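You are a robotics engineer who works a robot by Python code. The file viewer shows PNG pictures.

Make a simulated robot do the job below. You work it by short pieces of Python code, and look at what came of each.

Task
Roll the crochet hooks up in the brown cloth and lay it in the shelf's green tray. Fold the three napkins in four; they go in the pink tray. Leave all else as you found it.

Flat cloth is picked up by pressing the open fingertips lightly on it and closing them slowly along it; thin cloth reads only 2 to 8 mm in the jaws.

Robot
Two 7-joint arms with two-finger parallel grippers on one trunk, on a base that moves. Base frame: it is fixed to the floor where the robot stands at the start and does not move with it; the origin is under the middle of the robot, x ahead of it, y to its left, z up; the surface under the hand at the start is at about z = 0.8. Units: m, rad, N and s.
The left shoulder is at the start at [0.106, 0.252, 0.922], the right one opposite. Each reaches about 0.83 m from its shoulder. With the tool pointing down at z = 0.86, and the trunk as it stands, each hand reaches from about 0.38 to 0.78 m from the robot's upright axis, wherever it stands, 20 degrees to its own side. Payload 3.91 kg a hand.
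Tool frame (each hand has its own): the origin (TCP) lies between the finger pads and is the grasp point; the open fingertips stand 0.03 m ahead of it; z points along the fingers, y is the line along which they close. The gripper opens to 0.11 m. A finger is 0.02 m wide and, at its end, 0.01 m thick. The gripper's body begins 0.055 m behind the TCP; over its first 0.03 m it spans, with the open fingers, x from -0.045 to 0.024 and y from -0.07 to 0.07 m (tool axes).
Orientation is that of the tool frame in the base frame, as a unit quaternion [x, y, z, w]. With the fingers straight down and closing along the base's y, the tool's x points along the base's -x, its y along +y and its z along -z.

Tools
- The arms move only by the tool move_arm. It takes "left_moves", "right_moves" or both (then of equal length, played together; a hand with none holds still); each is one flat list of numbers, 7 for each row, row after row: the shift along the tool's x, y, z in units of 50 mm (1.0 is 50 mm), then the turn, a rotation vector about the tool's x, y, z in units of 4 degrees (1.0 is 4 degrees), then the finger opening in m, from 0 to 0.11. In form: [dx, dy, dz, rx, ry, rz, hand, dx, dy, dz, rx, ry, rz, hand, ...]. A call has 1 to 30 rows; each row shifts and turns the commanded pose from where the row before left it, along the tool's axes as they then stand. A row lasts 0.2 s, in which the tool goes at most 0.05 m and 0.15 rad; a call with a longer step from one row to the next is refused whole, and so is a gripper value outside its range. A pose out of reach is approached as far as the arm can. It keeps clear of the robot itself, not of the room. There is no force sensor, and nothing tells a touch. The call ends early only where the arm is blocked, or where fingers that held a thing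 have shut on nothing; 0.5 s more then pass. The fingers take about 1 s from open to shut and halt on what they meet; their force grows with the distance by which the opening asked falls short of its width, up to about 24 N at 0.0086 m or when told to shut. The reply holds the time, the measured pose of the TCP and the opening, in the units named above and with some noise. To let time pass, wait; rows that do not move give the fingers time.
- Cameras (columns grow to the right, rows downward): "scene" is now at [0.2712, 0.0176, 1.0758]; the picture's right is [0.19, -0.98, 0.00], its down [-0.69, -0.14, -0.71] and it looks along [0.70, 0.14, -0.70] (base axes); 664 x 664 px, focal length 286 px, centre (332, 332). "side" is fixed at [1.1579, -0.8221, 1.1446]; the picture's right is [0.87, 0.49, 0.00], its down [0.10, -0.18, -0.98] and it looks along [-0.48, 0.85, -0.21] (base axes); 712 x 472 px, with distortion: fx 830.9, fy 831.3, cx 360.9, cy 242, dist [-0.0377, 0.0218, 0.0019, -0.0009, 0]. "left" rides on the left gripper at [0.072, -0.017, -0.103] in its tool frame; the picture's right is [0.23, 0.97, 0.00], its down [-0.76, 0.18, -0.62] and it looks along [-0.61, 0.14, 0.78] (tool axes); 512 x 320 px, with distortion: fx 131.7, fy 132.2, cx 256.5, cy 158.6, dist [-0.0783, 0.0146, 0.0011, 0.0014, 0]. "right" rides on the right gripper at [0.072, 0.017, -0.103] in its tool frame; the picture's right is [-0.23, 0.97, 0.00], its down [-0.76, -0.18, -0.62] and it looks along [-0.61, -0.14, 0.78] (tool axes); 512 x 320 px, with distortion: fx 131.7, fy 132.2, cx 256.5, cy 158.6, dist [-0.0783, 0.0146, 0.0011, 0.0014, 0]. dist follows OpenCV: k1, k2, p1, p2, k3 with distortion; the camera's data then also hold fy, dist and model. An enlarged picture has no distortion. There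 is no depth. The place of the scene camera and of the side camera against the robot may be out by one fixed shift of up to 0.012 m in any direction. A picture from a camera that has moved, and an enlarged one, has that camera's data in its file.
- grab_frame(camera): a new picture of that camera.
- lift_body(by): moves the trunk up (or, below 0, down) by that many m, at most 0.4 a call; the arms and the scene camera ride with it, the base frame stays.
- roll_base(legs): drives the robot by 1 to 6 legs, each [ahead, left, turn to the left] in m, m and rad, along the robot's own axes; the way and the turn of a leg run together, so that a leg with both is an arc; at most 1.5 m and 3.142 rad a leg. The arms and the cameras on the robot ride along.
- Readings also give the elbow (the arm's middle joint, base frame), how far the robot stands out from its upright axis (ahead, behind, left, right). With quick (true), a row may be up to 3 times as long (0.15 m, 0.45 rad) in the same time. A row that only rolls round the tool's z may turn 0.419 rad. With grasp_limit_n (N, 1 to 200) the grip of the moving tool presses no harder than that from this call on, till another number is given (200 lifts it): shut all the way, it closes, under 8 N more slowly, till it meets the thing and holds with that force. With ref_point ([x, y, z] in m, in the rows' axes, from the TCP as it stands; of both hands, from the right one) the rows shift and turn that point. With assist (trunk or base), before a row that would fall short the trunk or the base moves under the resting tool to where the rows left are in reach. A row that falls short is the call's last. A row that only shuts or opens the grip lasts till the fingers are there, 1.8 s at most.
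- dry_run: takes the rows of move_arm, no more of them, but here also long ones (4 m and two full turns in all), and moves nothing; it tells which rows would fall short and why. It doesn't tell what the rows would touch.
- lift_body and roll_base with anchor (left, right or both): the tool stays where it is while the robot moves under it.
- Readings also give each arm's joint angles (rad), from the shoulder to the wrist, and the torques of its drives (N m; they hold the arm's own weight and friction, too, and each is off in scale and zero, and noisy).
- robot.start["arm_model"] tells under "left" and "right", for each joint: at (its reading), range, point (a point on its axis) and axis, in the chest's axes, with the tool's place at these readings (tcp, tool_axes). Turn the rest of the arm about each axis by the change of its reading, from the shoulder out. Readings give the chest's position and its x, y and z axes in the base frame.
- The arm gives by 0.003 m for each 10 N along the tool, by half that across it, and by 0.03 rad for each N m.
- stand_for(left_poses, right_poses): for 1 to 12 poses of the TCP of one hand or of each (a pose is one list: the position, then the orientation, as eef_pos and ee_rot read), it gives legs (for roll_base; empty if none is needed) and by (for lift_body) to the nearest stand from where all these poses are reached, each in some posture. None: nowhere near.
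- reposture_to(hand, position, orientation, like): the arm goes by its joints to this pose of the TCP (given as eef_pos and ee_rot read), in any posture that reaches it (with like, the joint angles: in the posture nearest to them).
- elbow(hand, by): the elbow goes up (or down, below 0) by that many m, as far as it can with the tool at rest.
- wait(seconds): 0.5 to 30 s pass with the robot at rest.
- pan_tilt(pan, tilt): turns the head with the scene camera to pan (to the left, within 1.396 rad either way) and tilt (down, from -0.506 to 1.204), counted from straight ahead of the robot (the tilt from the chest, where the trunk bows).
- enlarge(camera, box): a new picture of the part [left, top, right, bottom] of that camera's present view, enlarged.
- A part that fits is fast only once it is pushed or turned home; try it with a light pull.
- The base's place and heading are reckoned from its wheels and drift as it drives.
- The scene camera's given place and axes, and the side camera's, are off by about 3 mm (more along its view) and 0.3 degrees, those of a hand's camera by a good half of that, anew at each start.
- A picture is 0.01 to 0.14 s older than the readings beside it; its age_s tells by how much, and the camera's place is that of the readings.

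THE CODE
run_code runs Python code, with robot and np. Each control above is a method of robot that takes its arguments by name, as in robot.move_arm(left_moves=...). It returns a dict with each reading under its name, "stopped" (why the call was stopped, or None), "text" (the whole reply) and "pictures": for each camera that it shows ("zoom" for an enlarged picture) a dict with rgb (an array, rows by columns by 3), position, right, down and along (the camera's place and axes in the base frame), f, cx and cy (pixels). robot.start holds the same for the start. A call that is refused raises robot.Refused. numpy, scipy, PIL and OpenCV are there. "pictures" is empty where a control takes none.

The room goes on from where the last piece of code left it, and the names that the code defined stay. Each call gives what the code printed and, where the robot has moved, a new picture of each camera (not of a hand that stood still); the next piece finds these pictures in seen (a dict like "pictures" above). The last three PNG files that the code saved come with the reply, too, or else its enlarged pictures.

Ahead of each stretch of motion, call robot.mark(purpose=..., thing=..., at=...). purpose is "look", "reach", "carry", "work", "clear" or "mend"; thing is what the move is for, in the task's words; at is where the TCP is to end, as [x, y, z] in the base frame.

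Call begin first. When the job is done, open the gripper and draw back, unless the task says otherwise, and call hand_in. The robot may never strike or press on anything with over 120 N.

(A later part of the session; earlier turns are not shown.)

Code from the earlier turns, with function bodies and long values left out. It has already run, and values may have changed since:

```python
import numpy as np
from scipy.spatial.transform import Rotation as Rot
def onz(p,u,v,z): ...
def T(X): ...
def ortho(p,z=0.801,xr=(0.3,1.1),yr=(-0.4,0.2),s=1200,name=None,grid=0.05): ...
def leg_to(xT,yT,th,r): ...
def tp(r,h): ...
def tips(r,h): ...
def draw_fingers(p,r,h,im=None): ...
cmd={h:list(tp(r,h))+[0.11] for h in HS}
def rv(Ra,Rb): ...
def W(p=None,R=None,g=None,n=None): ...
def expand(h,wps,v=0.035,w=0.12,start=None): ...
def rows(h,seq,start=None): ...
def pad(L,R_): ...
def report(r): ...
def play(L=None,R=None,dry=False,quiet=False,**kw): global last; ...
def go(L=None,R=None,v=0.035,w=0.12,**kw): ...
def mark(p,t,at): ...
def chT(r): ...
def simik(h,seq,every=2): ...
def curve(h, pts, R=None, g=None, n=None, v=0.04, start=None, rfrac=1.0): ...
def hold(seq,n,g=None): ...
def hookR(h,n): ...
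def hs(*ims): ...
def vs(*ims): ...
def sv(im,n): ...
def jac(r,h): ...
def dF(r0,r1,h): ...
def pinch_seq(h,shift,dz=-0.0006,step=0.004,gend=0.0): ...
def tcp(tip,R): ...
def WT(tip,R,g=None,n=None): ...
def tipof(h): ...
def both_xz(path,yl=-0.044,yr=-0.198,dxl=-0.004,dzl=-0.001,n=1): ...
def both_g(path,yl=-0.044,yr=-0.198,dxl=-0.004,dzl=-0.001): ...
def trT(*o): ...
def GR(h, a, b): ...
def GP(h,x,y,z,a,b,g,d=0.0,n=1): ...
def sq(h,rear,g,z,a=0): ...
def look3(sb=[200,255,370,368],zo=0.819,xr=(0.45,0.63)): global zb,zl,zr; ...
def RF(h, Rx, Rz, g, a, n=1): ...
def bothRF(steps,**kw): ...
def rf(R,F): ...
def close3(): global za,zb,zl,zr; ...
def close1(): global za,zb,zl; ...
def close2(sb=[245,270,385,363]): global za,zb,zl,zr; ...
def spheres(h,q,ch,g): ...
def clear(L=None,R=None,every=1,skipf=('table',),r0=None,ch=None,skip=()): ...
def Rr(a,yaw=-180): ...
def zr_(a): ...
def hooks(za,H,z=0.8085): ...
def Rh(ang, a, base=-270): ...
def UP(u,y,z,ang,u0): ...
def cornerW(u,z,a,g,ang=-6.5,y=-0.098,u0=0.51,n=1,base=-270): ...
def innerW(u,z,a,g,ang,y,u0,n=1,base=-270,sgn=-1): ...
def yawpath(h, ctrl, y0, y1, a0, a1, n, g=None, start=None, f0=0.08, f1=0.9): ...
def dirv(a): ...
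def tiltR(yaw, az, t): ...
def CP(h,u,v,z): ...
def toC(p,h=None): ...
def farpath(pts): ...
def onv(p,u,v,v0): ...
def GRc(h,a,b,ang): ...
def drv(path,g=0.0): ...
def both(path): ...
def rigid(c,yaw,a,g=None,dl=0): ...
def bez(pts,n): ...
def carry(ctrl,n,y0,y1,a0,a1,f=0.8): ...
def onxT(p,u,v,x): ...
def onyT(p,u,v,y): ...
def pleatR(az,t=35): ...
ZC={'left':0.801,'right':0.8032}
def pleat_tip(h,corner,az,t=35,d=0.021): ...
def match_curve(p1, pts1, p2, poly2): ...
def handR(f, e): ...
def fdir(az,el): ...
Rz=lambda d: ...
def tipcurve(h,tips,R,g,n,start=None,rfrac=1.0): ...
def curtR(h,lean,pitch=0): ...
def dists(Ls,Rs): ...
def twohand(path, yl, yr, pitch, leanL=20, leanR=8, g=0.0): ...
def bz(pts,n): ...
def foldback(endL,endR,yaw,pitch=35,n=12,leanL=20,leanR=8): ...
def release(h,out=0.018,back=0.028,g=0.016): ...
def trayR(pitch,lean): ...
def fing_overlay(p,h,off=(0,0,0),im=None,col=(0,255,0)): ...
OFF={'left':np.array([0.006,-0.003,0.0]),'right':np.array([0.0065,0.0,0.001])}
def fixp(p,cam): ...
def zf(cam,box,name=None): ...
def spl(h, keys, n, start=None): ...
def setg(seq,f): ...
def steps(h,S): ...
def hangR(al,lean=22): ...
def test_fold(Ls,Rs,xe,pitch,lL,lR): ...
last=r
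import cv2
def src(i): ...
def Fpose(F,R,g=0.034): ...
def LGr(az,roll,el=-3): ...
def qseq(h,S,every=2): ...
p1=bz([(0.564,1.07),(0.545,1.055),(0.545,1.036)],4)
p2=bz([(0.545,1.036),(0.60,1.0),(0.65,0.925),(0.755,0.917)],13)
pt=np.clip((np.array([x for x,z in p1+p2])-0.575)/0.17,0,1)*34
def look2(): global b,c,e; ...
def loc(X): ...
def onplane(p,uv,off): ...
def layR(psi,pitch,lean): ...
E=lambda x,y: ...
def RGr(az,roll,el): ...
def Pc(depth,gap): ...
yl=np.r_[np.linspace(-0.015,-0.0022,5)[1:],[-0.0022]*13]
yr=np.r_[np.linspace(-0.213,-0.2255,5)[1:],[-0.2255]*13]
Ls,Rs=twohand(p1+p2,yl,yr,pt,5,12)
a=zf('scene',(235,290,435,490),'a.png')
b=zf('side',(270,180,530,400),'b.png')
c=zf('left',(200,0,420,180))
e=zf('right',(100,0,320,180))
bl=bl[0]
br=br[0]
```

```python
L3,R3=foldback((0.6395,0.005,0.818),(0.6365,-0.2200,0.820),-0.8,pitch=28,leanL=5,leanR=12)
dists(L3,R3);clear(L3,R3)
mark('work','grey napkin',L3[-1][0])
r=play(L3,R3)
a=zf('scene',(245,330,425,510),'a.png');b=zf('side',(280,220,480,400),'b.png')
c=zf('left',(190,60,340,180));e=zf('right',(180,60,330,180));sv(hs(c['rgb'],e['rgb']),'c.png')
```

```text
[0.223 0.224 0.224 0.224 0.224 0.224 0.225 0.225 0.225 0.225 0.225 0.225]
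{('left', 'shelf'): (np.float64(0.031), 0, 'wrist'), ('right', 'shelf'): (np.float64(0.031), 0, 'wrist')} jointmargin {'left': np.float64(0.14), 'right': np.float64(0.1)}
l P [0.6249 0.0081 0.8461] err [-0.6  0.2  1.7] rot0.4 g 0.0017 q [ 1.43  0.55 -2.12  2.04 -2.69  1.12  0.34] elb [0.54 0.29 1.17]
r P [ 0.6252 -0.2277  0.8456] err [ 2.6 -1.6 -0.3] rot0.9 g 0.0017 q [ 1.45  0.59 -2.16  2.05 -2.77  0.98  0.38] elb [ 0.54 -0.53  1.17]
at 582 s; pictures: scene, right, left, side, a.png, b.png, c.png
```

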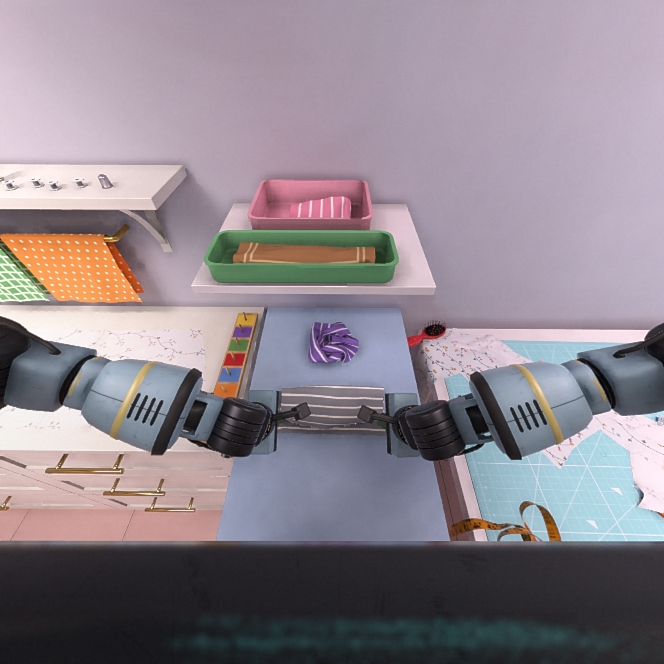

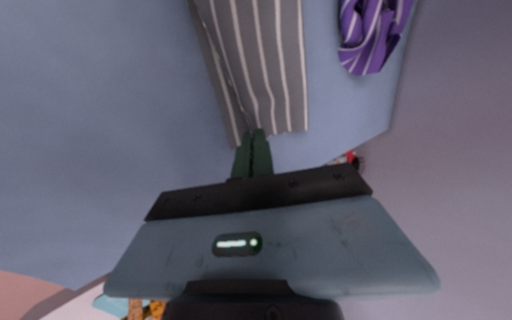

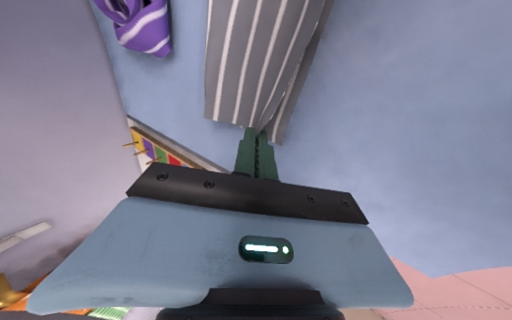

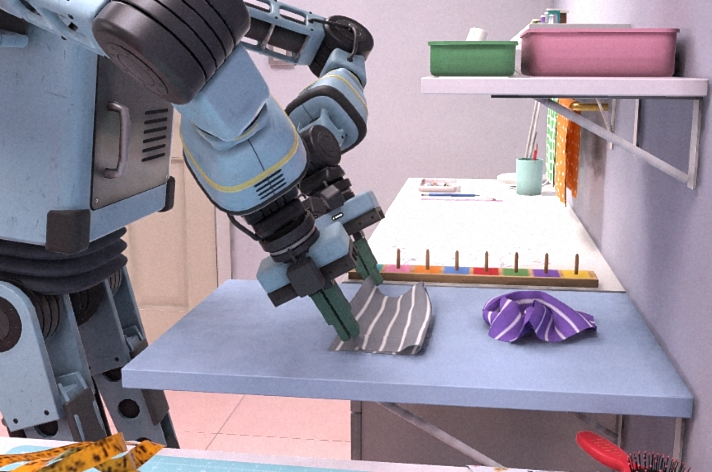

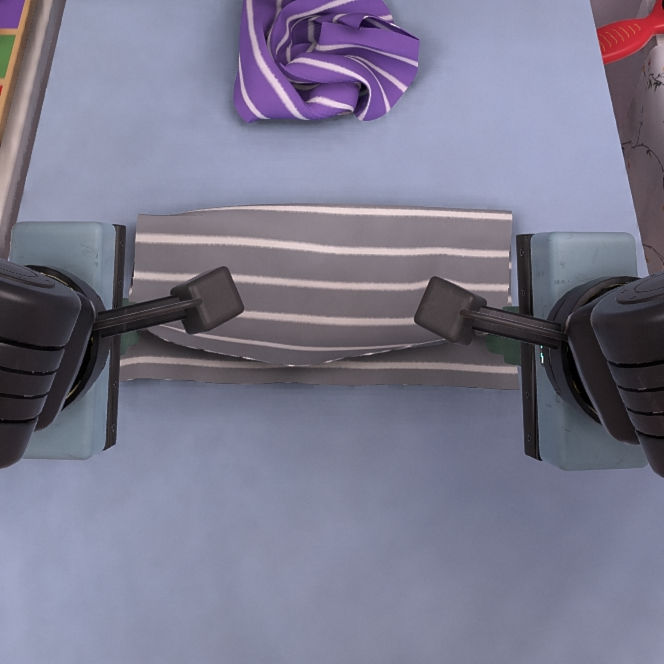

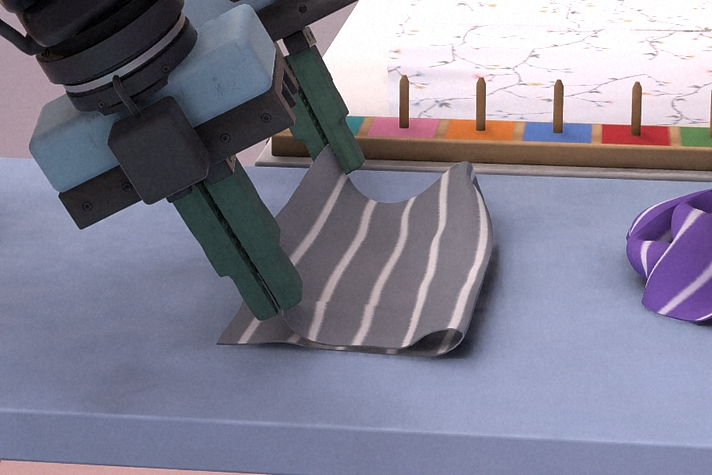

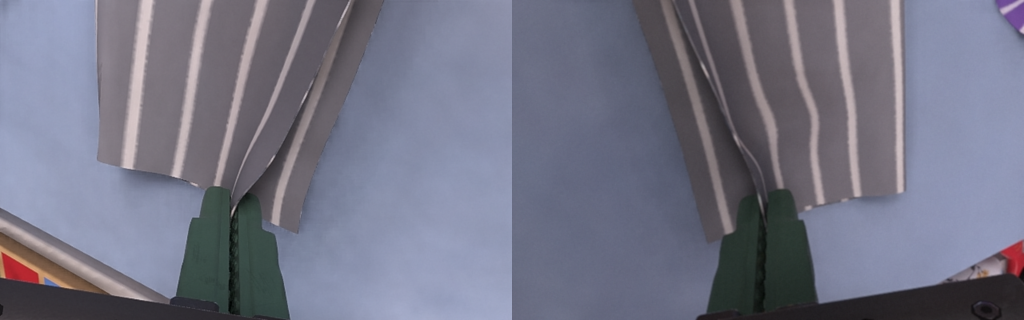

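```python
L4=release('left');R4=release('right')
RP=pleatR(-1,30)
tl=L4[-1][0]+0.03*L4[-1][1][:,2]
L4+=tipcurve('left',[tl+[0.005,0.005,0.05],(0.66,-0.10,0.92),(0.665,-0.112,0.865)],RP,0.062,14,start=L4[-1])
R4+=tipcurve('right',[(0.63,-0.27,0.89),(0.625,-0.31,0.93)],curtR('right',20,20),0.03,7,start=R4[-1])
steps('left',L4);clear(L4,R4)
mark('clear','grey napkin',L4[-1][0])
r=play(L4,R4)
b=zf('side',(300,240,480,380),'b.png');c=zf('left',(130,40,390,240),'c.png');e=zf('right',(190,0,300,125))
i1=ortho(c,0.805,(0.56,0.76),(-0.26,0.05),2200,None,0.02);i2=ortho(e,0.805,(0.56,0.76),(-0.26,0.05),2200,None,0.02)
sv(hs(i1,i2),'a.png')
```

```text
left max step 0.015 rot 0.134
{} jointmargin {'left': np.float64(0.16), 'right': np.float64(0.11)}
l P [ 0.6497 -0.1116  0.8934] err [-0.3  0.1  2.4] rot0.6 g 0.0627 q [ 1.13  0.26 -1.61  1.84 -2.66  1.54  1.6 ] elb [0.54 0.2  1.08]
r P [ 0.6189 -0.3223  0.9559] err [ 3.5 -2.  -0.6] rot0.6 g 0.03 q [ 1.78  1.06 -2.17  2.26 -2.2   0.72 -0.19] elb [ 0.45 -0.64  1.26]
at 587 s; pictures: scene, right, left, side, b.png, c.png, a.png
```

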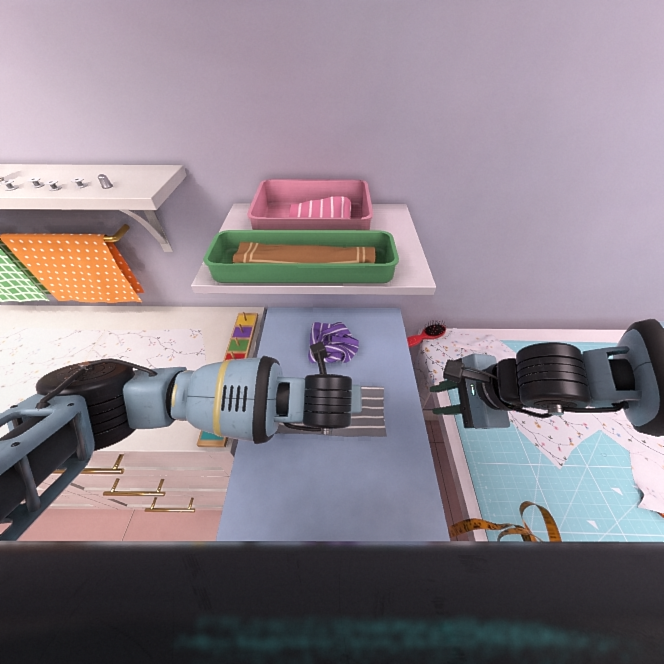

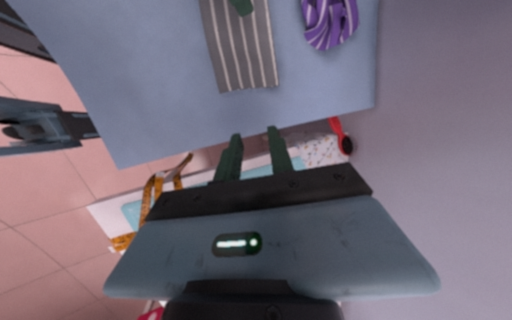

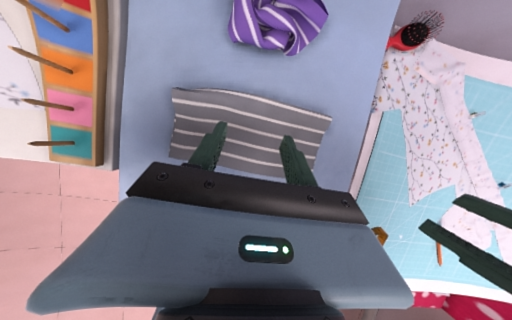

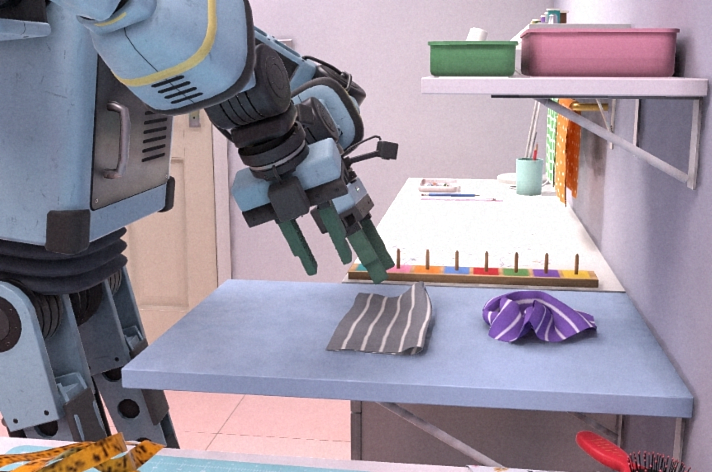

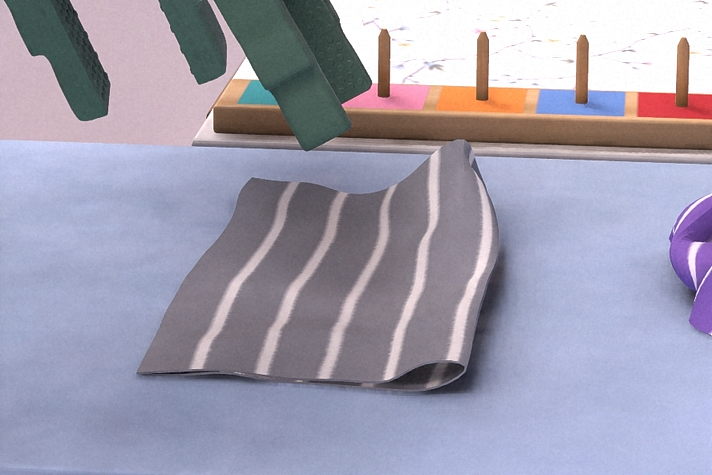

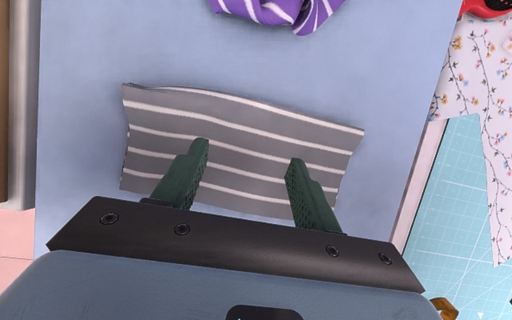

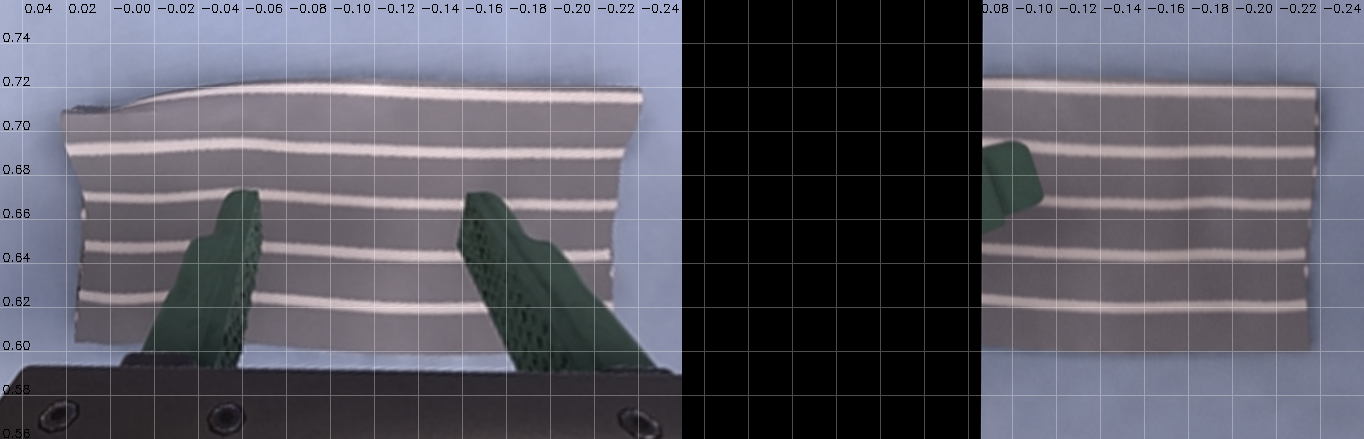

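```python
RP=Rot.from_euler('x',0.3,degrees=True).as_matrix()@pleatR(-2,30);ey=dirv(88)
tp0=pleat_tip('left',np.array([0.676,-0.1142]),-2,30,0.0);tp0[2]-=0.0030;print(tp0)
Ls=tipcurve('left',[tp0+[0,0,0.03],tp0+[0,0,0.008]],RP,0.064,4)
Ls+=[(tcp(tp0+[0,0,0.003],RP),RP,0.064),(tcp(tp0,RP),RP,0.064)]
Ls+=[(tcp(tp0+[0,0,-0.0003],RP),RP,g_) for g_ in np.linspace(0.060,0.040,6)]
clear(Ls,None)
mark('reach','grey napkin',Ls[-1][0])
r=play(Ls,None);look2()
```

```text
[ 0.6839 -0.1145  0.8017]
{} jointmargin {'left': np.float64(0.3)}
l P [ 0.6692 -0.114   0.8324] err [0.3 0.1 5. ] rot0.3 g 0.0403 q [ 1.08  0.22 -1.67  1.64 -2.73  1.38  1.57] elb [0.53 0.18 1.07]
r P [ 0.6187 -0.3222  0.956 ] err [ 3.3 -1.9 -0.5] rot0.6 g 0.03 q [ 1.78  1.06 -2.17  2.26 -2.2   0.72 -0.19] elb [ 0.45 -0.64  1.26]
at 590 s; pictures: scene, left, side, b.png, c.png, a.png
```

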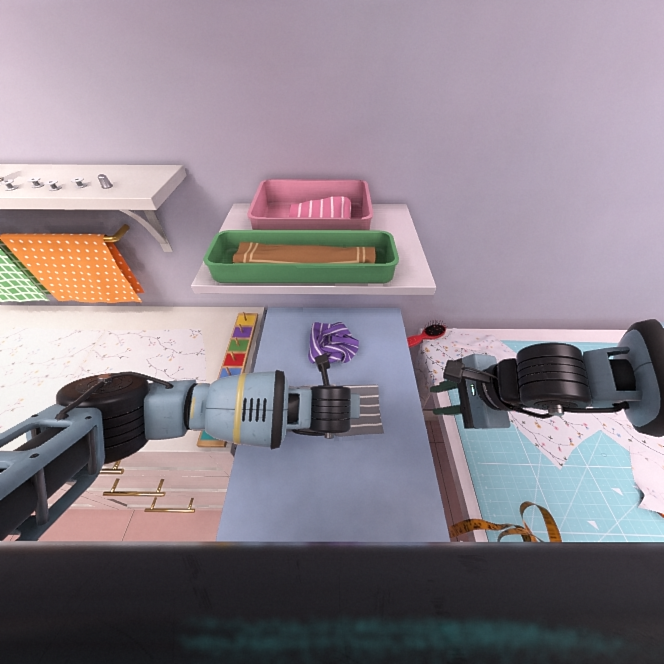

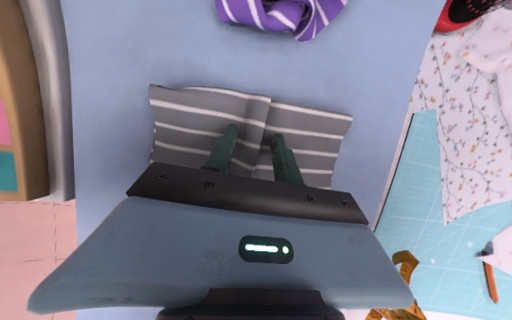

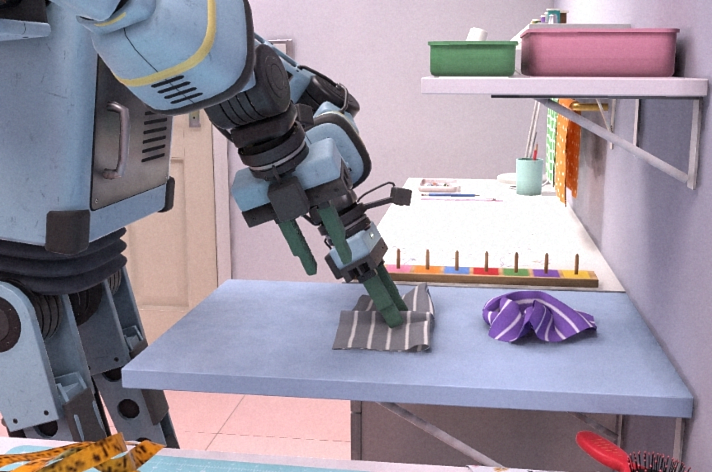

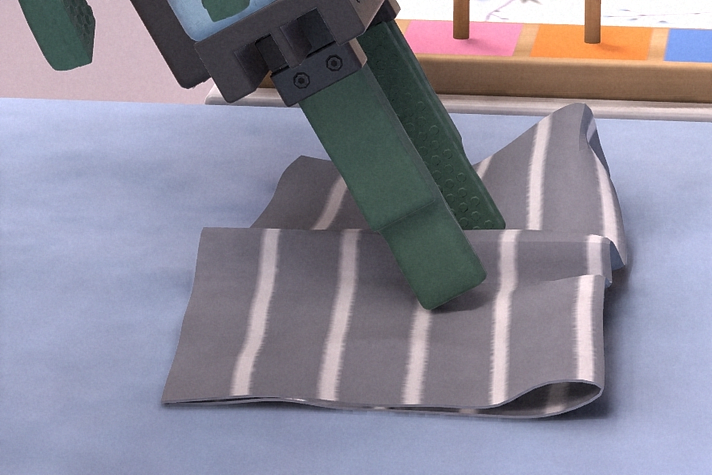

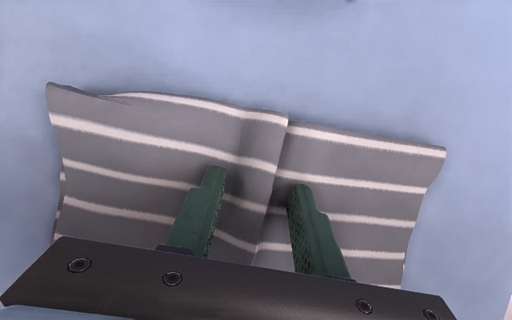

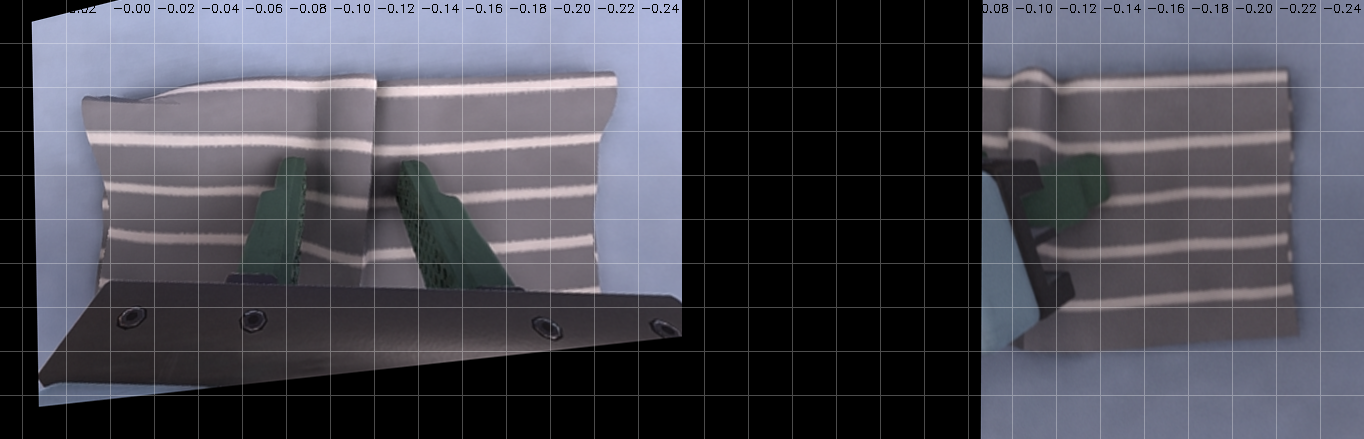

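```python
Ls=[(tcp(tp0+[0,0,-0.0003],RP),RP,g_) for g_ in np.linspace(0.036,0.020,5)]
r=play(Ls,None);look2()
c=zf('left',(225,85,305,165));sv(cv2.resize(c['rgb'],None,fx=2,fy=2,interpolation=cv2.INTER_CUBIC),'c.png')
```

```text
l P [ 0.6689 -0.1139  0.8324] err [0.  0.2 5. ] rot0.4 g 0.0202 q [ 1.08  0.22 -1.67  1.64 -2.73  1.38  1.57] elb [0.53 0.19 1.07]
r P [ 0.6187 -0.3222  0.956 ] err [ 3.3 -1.9 -0.5] rot0.6 g 0.03 q [ 1.78  1.06 -2.17  2.26 -2.2   0.72 -0.19] elb [ 0.45 -0.64  1.26]
at 592 s; pictures: scene, left, side, b.png, a.png, c.png
```

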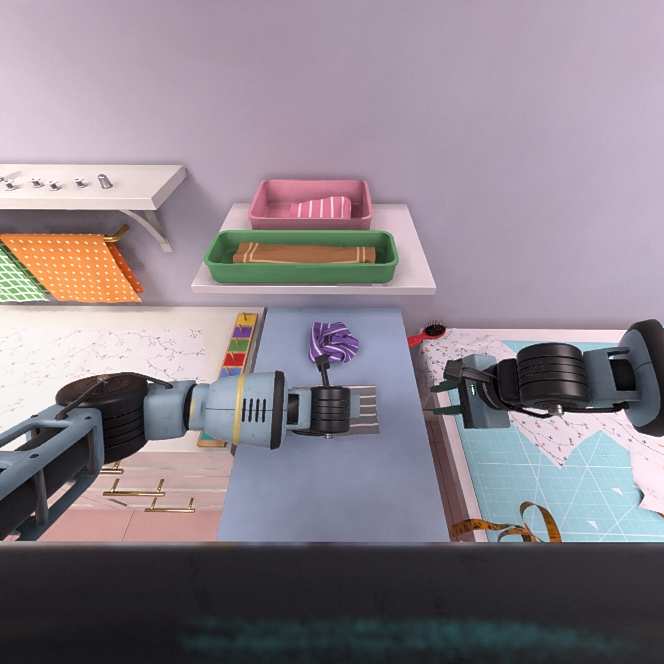

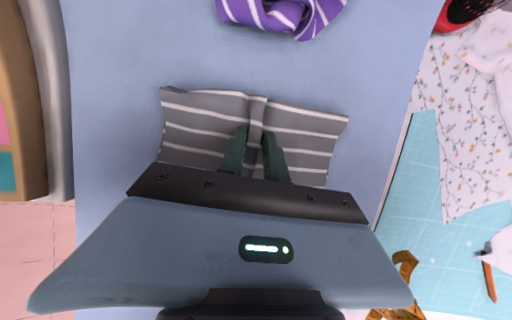

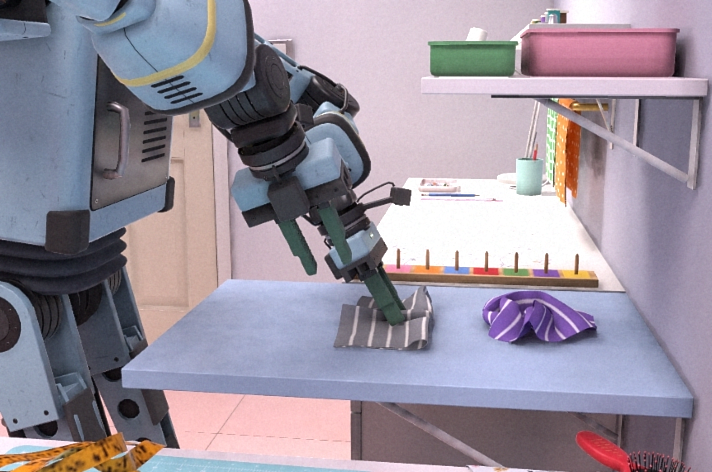

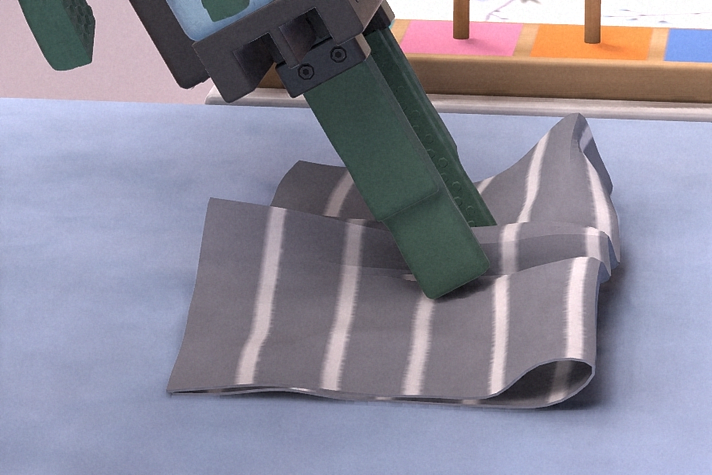

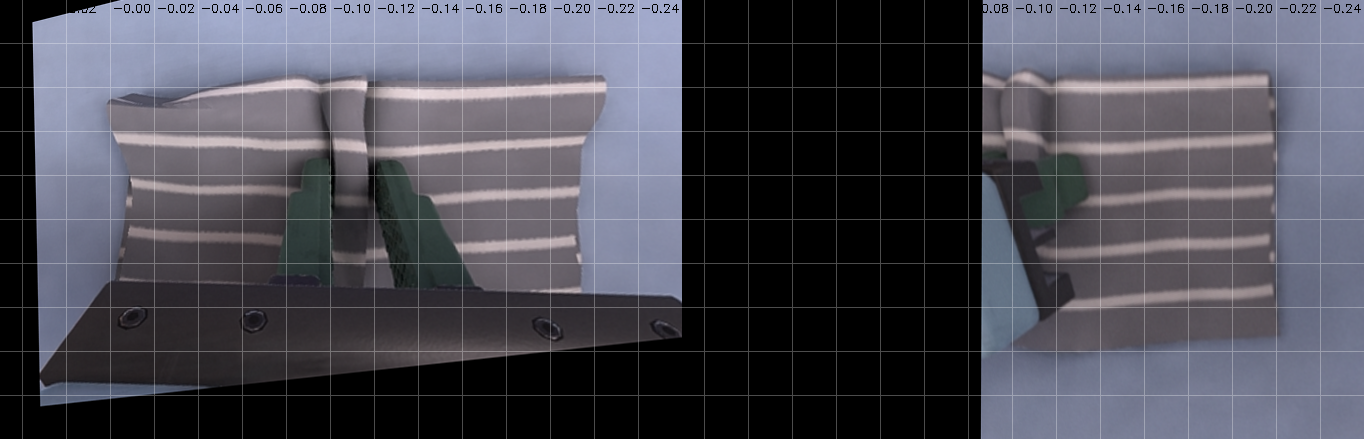

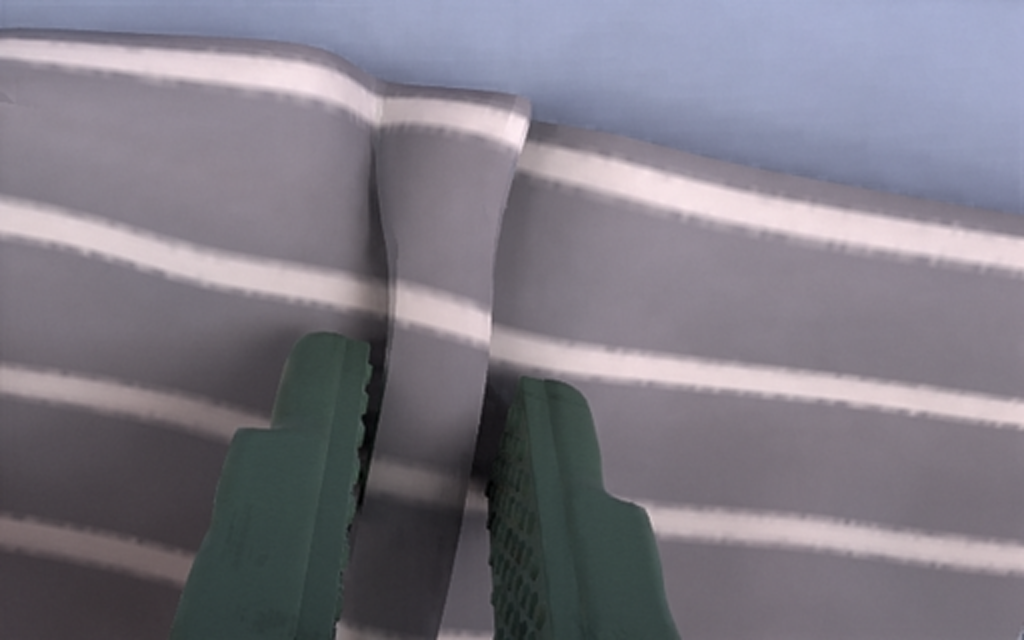

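```python
Ls=[(tcp(tp0+[0,0,dz_],RP),RP,g_) for dz_,g_ in [(0,0.016),(0.0008,0.012),(0.002,0.0),(0.0035,0.0),(0.0035,0.0)]]
r=play(Ls,None);look2()
c=zf('left',(225,85,305,165));sv(cv2.resize(c['rgb'],None,fx=2,fy=2,interpolation=cv2.INTER_CUBIC),'c.png')
```

```text
l P [ 0.6686 -0.1136  0.834 ] err [-0.3  0.4  2.8] rot0.3 g 0.0109 q [ 1.08  0.23 -1.67  1.65 -2.73  1.38  1.57] elb [0.53 0.19 1.07]
r P [ 0.6192 -0.3223  0.9563] err [ 3.8 -2.  -0.2] rot0.6 g 0.03 q [ 1.78  1.06 -2.17  2.26 -2.2   0.72 -0.19] elb [ 0.45 -0.64  1.26]
at 594 s; pictures: scene, left, side, b.png, a.png, c.png
```

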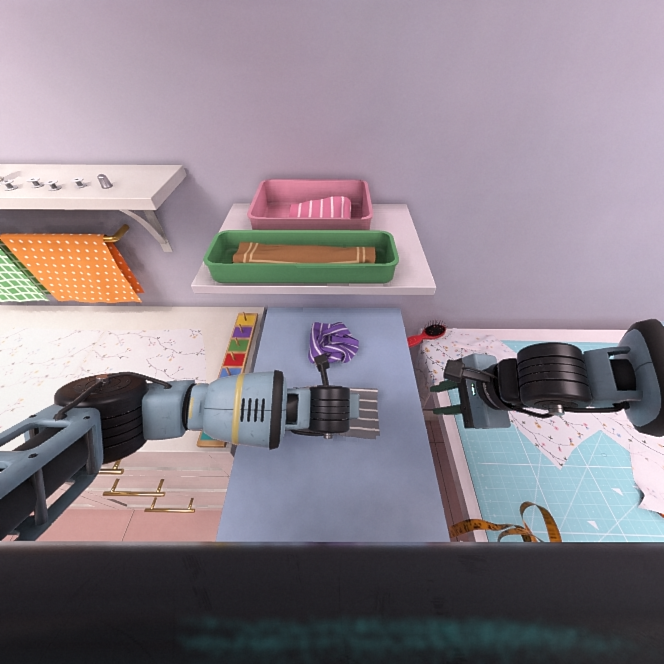

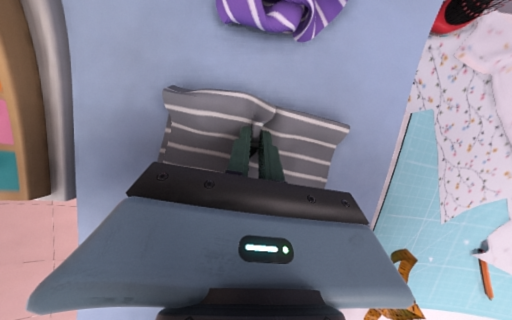

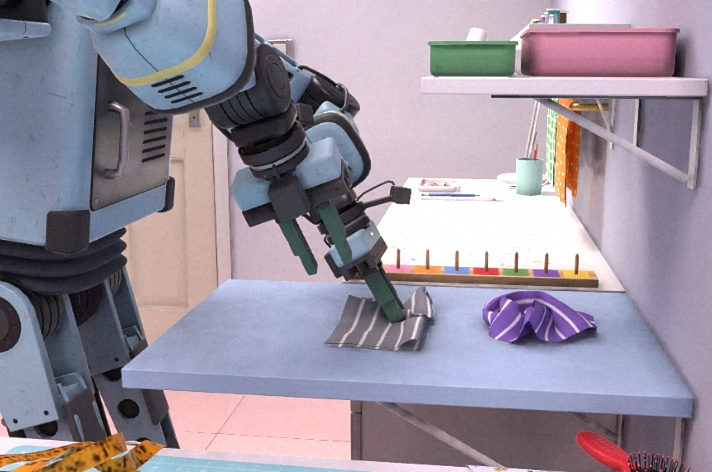

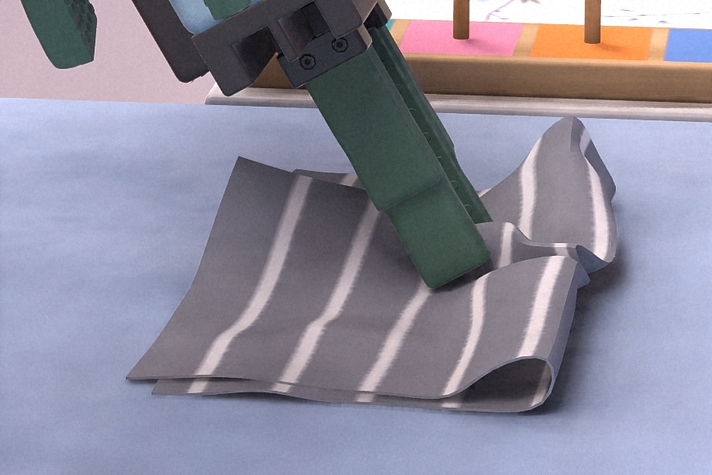

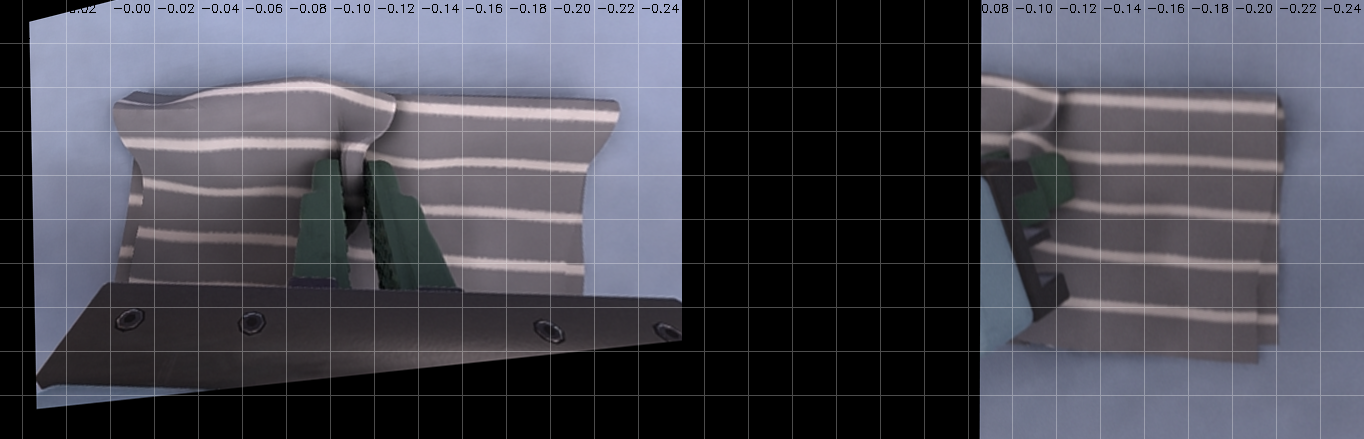

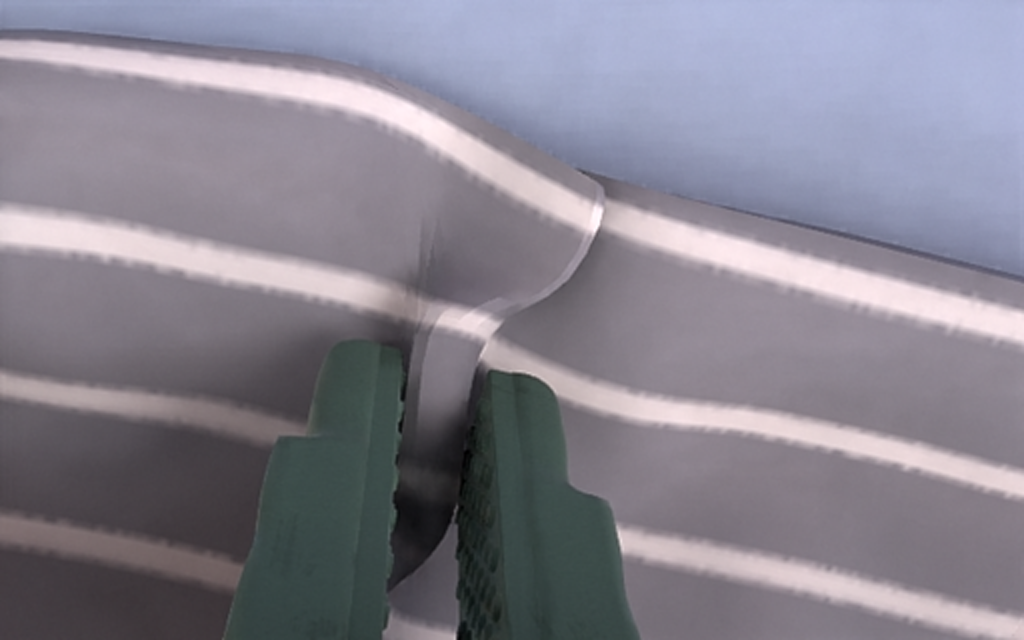

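```python
import time, inspect
report(last)
a=zf('side',(300,240,460,365));b=zf('scene',(230,330,470,570));c=zf('left',(130,50,380,260));e=zf('right',(150,0,400,160))
for k,v in dict(a=a,b=b,c=c,e=e).items(): print(k,v['rgb'].shape)
sv(a['rgb'],'a.png');sv(b['rgb'],'b.png');sv(vs(c['rgb'],e['rgb']),'c.png')
```

```text
l P [ 0.6686 -0.1136  0.834 ] err [-0.3  0.4  2.8] rot0.3 g 0.0109 q [ 1.08  0.23 -1.67  1.65 -2.73  1.38  1.57] elb [0.53 0.19 1.07]
r P [ 0.6192 -0.3223  0.9563] err [ 3.8 -2.  -0.2] rot0.6 g 0.03 q [ 1.78  1.06 -2.17  2.26 -2.2   0.72 -0.19] elb [ 0.45 -0.64  1.26]
a (475, 712, 3)
b (664, 664, 3)
c (320, 512, 3)
e (320, 512, 3)
at 594 s; pictures: a.png, b.png, c.png
```

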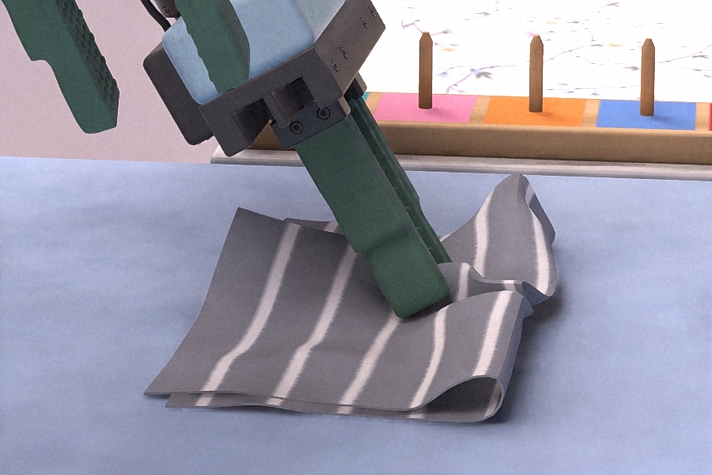

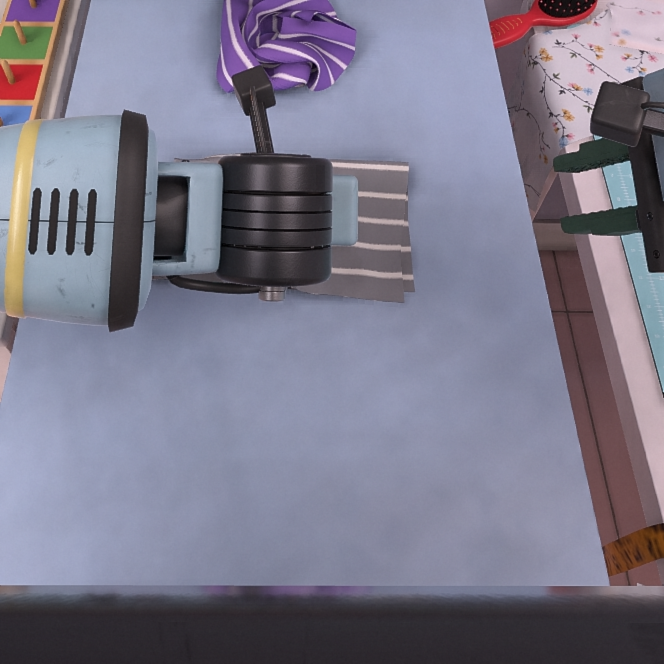

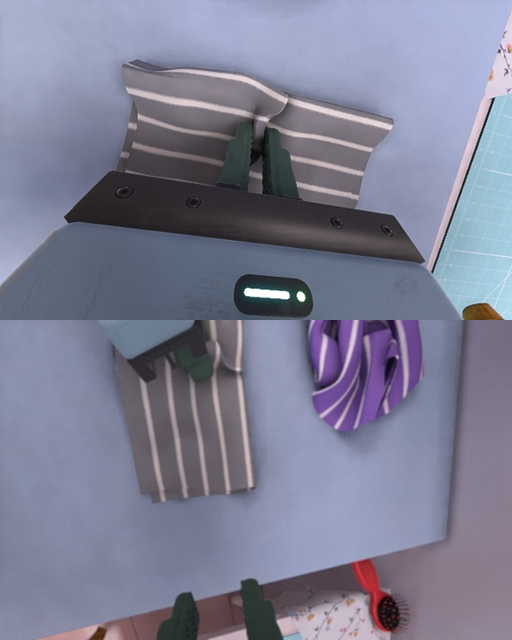

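```python
for i in range(3):
    r=robot.wait(seconds=1.5);print(r['left_grip_width'])
last=r
c=zf('left',(225,90,305,170));sv(c['rgb'],'c.png')
print(cmd['left'],tipof('left'))
```

```text
0.0109
0.0109
0.0109
[array([ 0.6689, -0.1141,  0.8312]), array([[ 0.8655, -0.0349,  0.4997],
       [-0.0328, -0.9994, -0.0129],
       [ 0.4998, -0.0052, -0.8661]]), 0.0] [ 0.6839 -0.1145  0.8052]
at 599 s; pictures: scene, side, c.png
```

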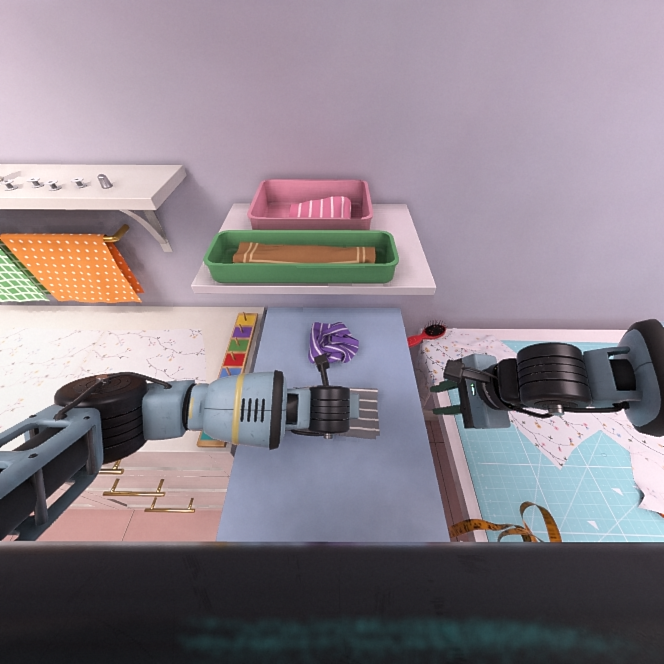

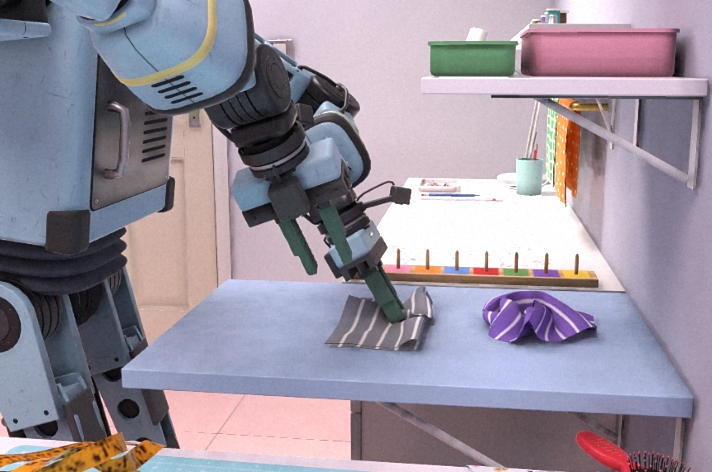

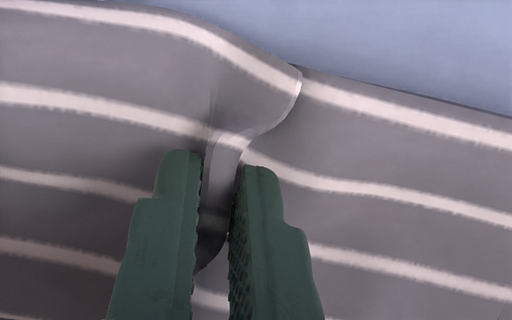

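```python
import linecache
ks=[k for k in linecache.cache if 'piece' in k or 'code' in k or k.startswith('<')]
print(ks[-10:])
print(ZC,pleat_tip('left',[0.66,-0.11],0,30))
```

```text
['code357', 'code358', 'code359', 'code360', 'code361', 'code362', 'code363', 'code364', 'code365', 'code366']
{'left': 0.801, 'right': 0.8032} [ 0.6889 -0.11    0.8047]
at 599 s; pictures: none, as the robot has not moved
```

```python
ey=dirv(88)
def st(dy,dz,g): return (tcp(tp0+dy*ey+[0,0,dz],RP),RP,g)
mark('mend','grey napkin',st(0,0,0)[0])
Ls=[st(0.001,0.006,0.014),st(0.0035,0.007,0.019),st(0.006,0.007,0.024),st(0.006,0.007,0.024)]
r=play(Ls,None)
c=zf('left',(225,85,305,165));sv(cv2.resize(c['rgb'],None,fx=2,fy=2,interpolation=cv2.INTER_CUBIC),'c.png')
b=zf('side',(300,240,460,365),'b.png')
```

```text
l P [ 0.6691 -0.1077  0.8369] err [-0.   0.4  2.2] rot0.3 g 0.0244 q [ 1.08  0.25 -1.66  1.67 -2.73  1.38  1.56] elb [0.53 0.19 1.07]
r P [ 0.6192 -0.3222  0.956 ] err [ 3.9 -1.9 -0.5] rot0.6 g 0.03 q [ 1.78  1.06 -2.17  2.26 -2.2   0.72 -0.19] elb [ 0.45 -0.64  1.26]
at 599 s; pictures: scene, left, side, c.png, b.png
```

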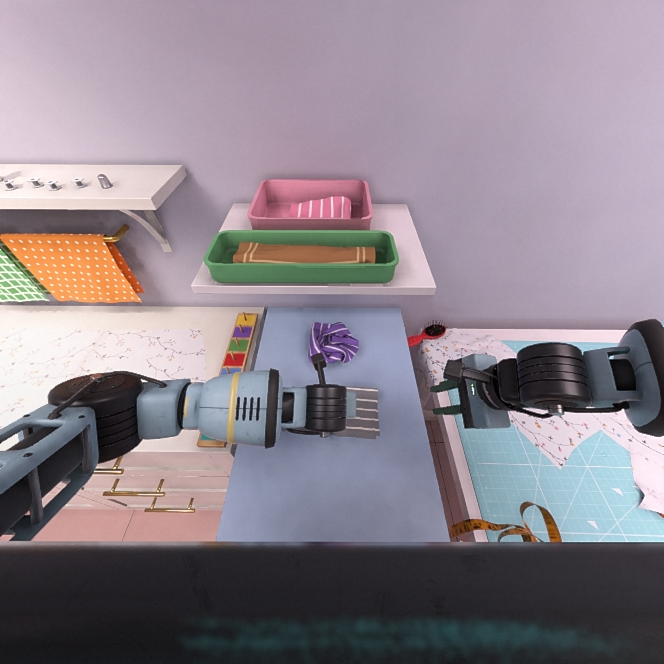

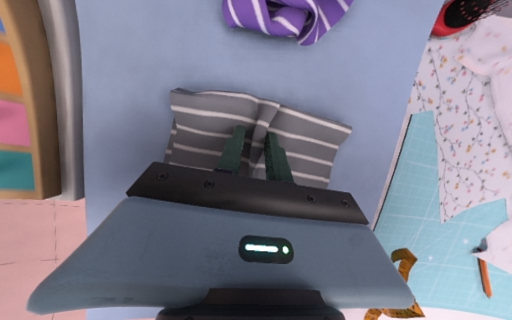

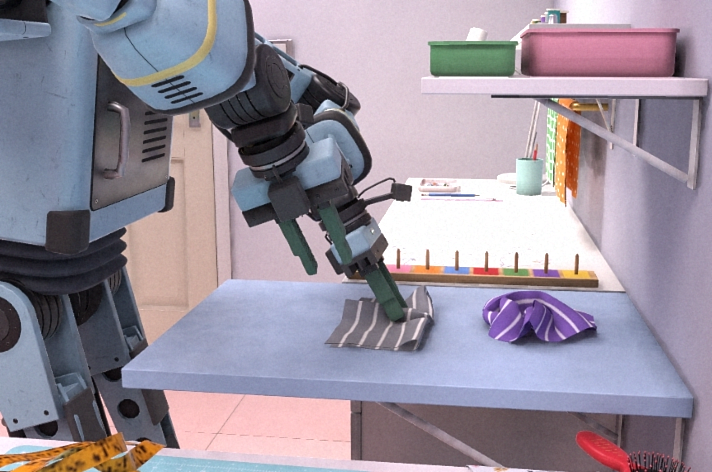

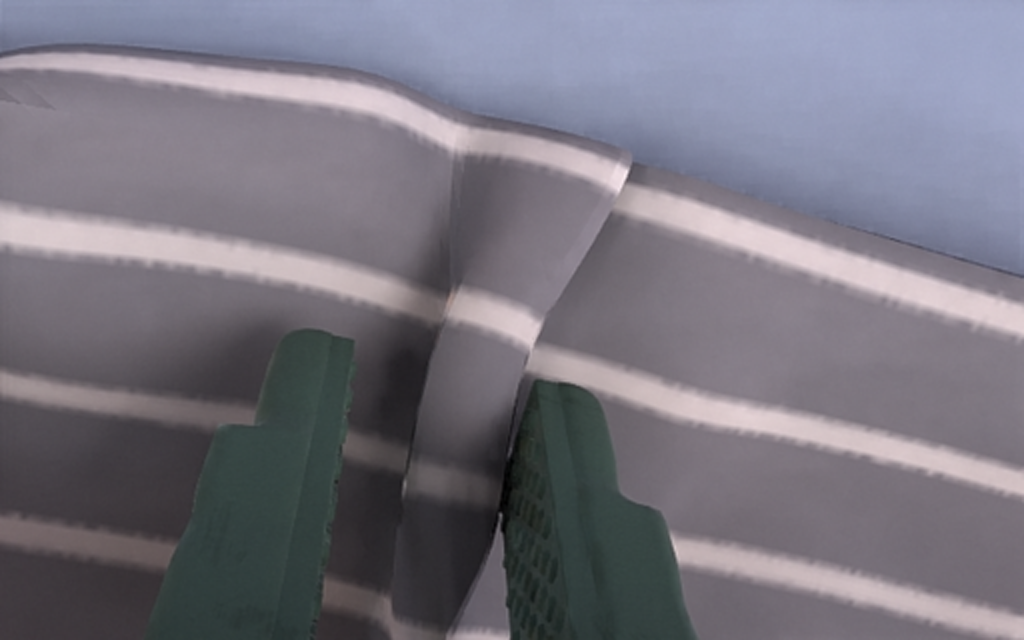

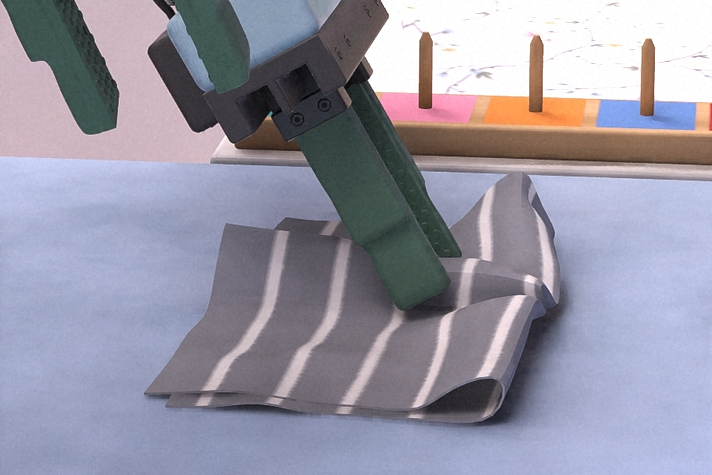

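```python
Ls=[st(0.006,0.003,0.024),st(0.006,-0.0003,0.024),st(0.006,-0.0003,0.024),st(0.004,-0.0003,0.020),st(0.002,-0.0003,0.016),st(0.0,-0.0003,0.012),st(0.0,-0.0003,0.012)]
r=play(Ls,None)
c=zf('left',(225,85,305,165));sv(cv2.resize(c['rgb'],None,fx=2,fy=2,interpolation=cv2.INTER_CUBIC),'c.png')
b=zf('side',(300,240,460,365),'b.png')
```

```text
l P [ 0.669  -0.1133  0.8325] err [0.  0.8 5.1] rot0.4 g 0.0134 q [ 1.08  0.23 -1.66  1.65 -2.73  1.38  1.56] elb [0.53 0.19 1.06]
r P [ 0.6189 -0.322   0.9558] err [ 3.5 -1.8 -0.7] rot0.6 g 0.03 q [ 1.78  1.06 -2.17  2.26 -2.2   0.72 -0.19] elb [ 0.45 -0.64  1.26]
at 601 s; pictures: scene, left, side, c.png, b.png
```

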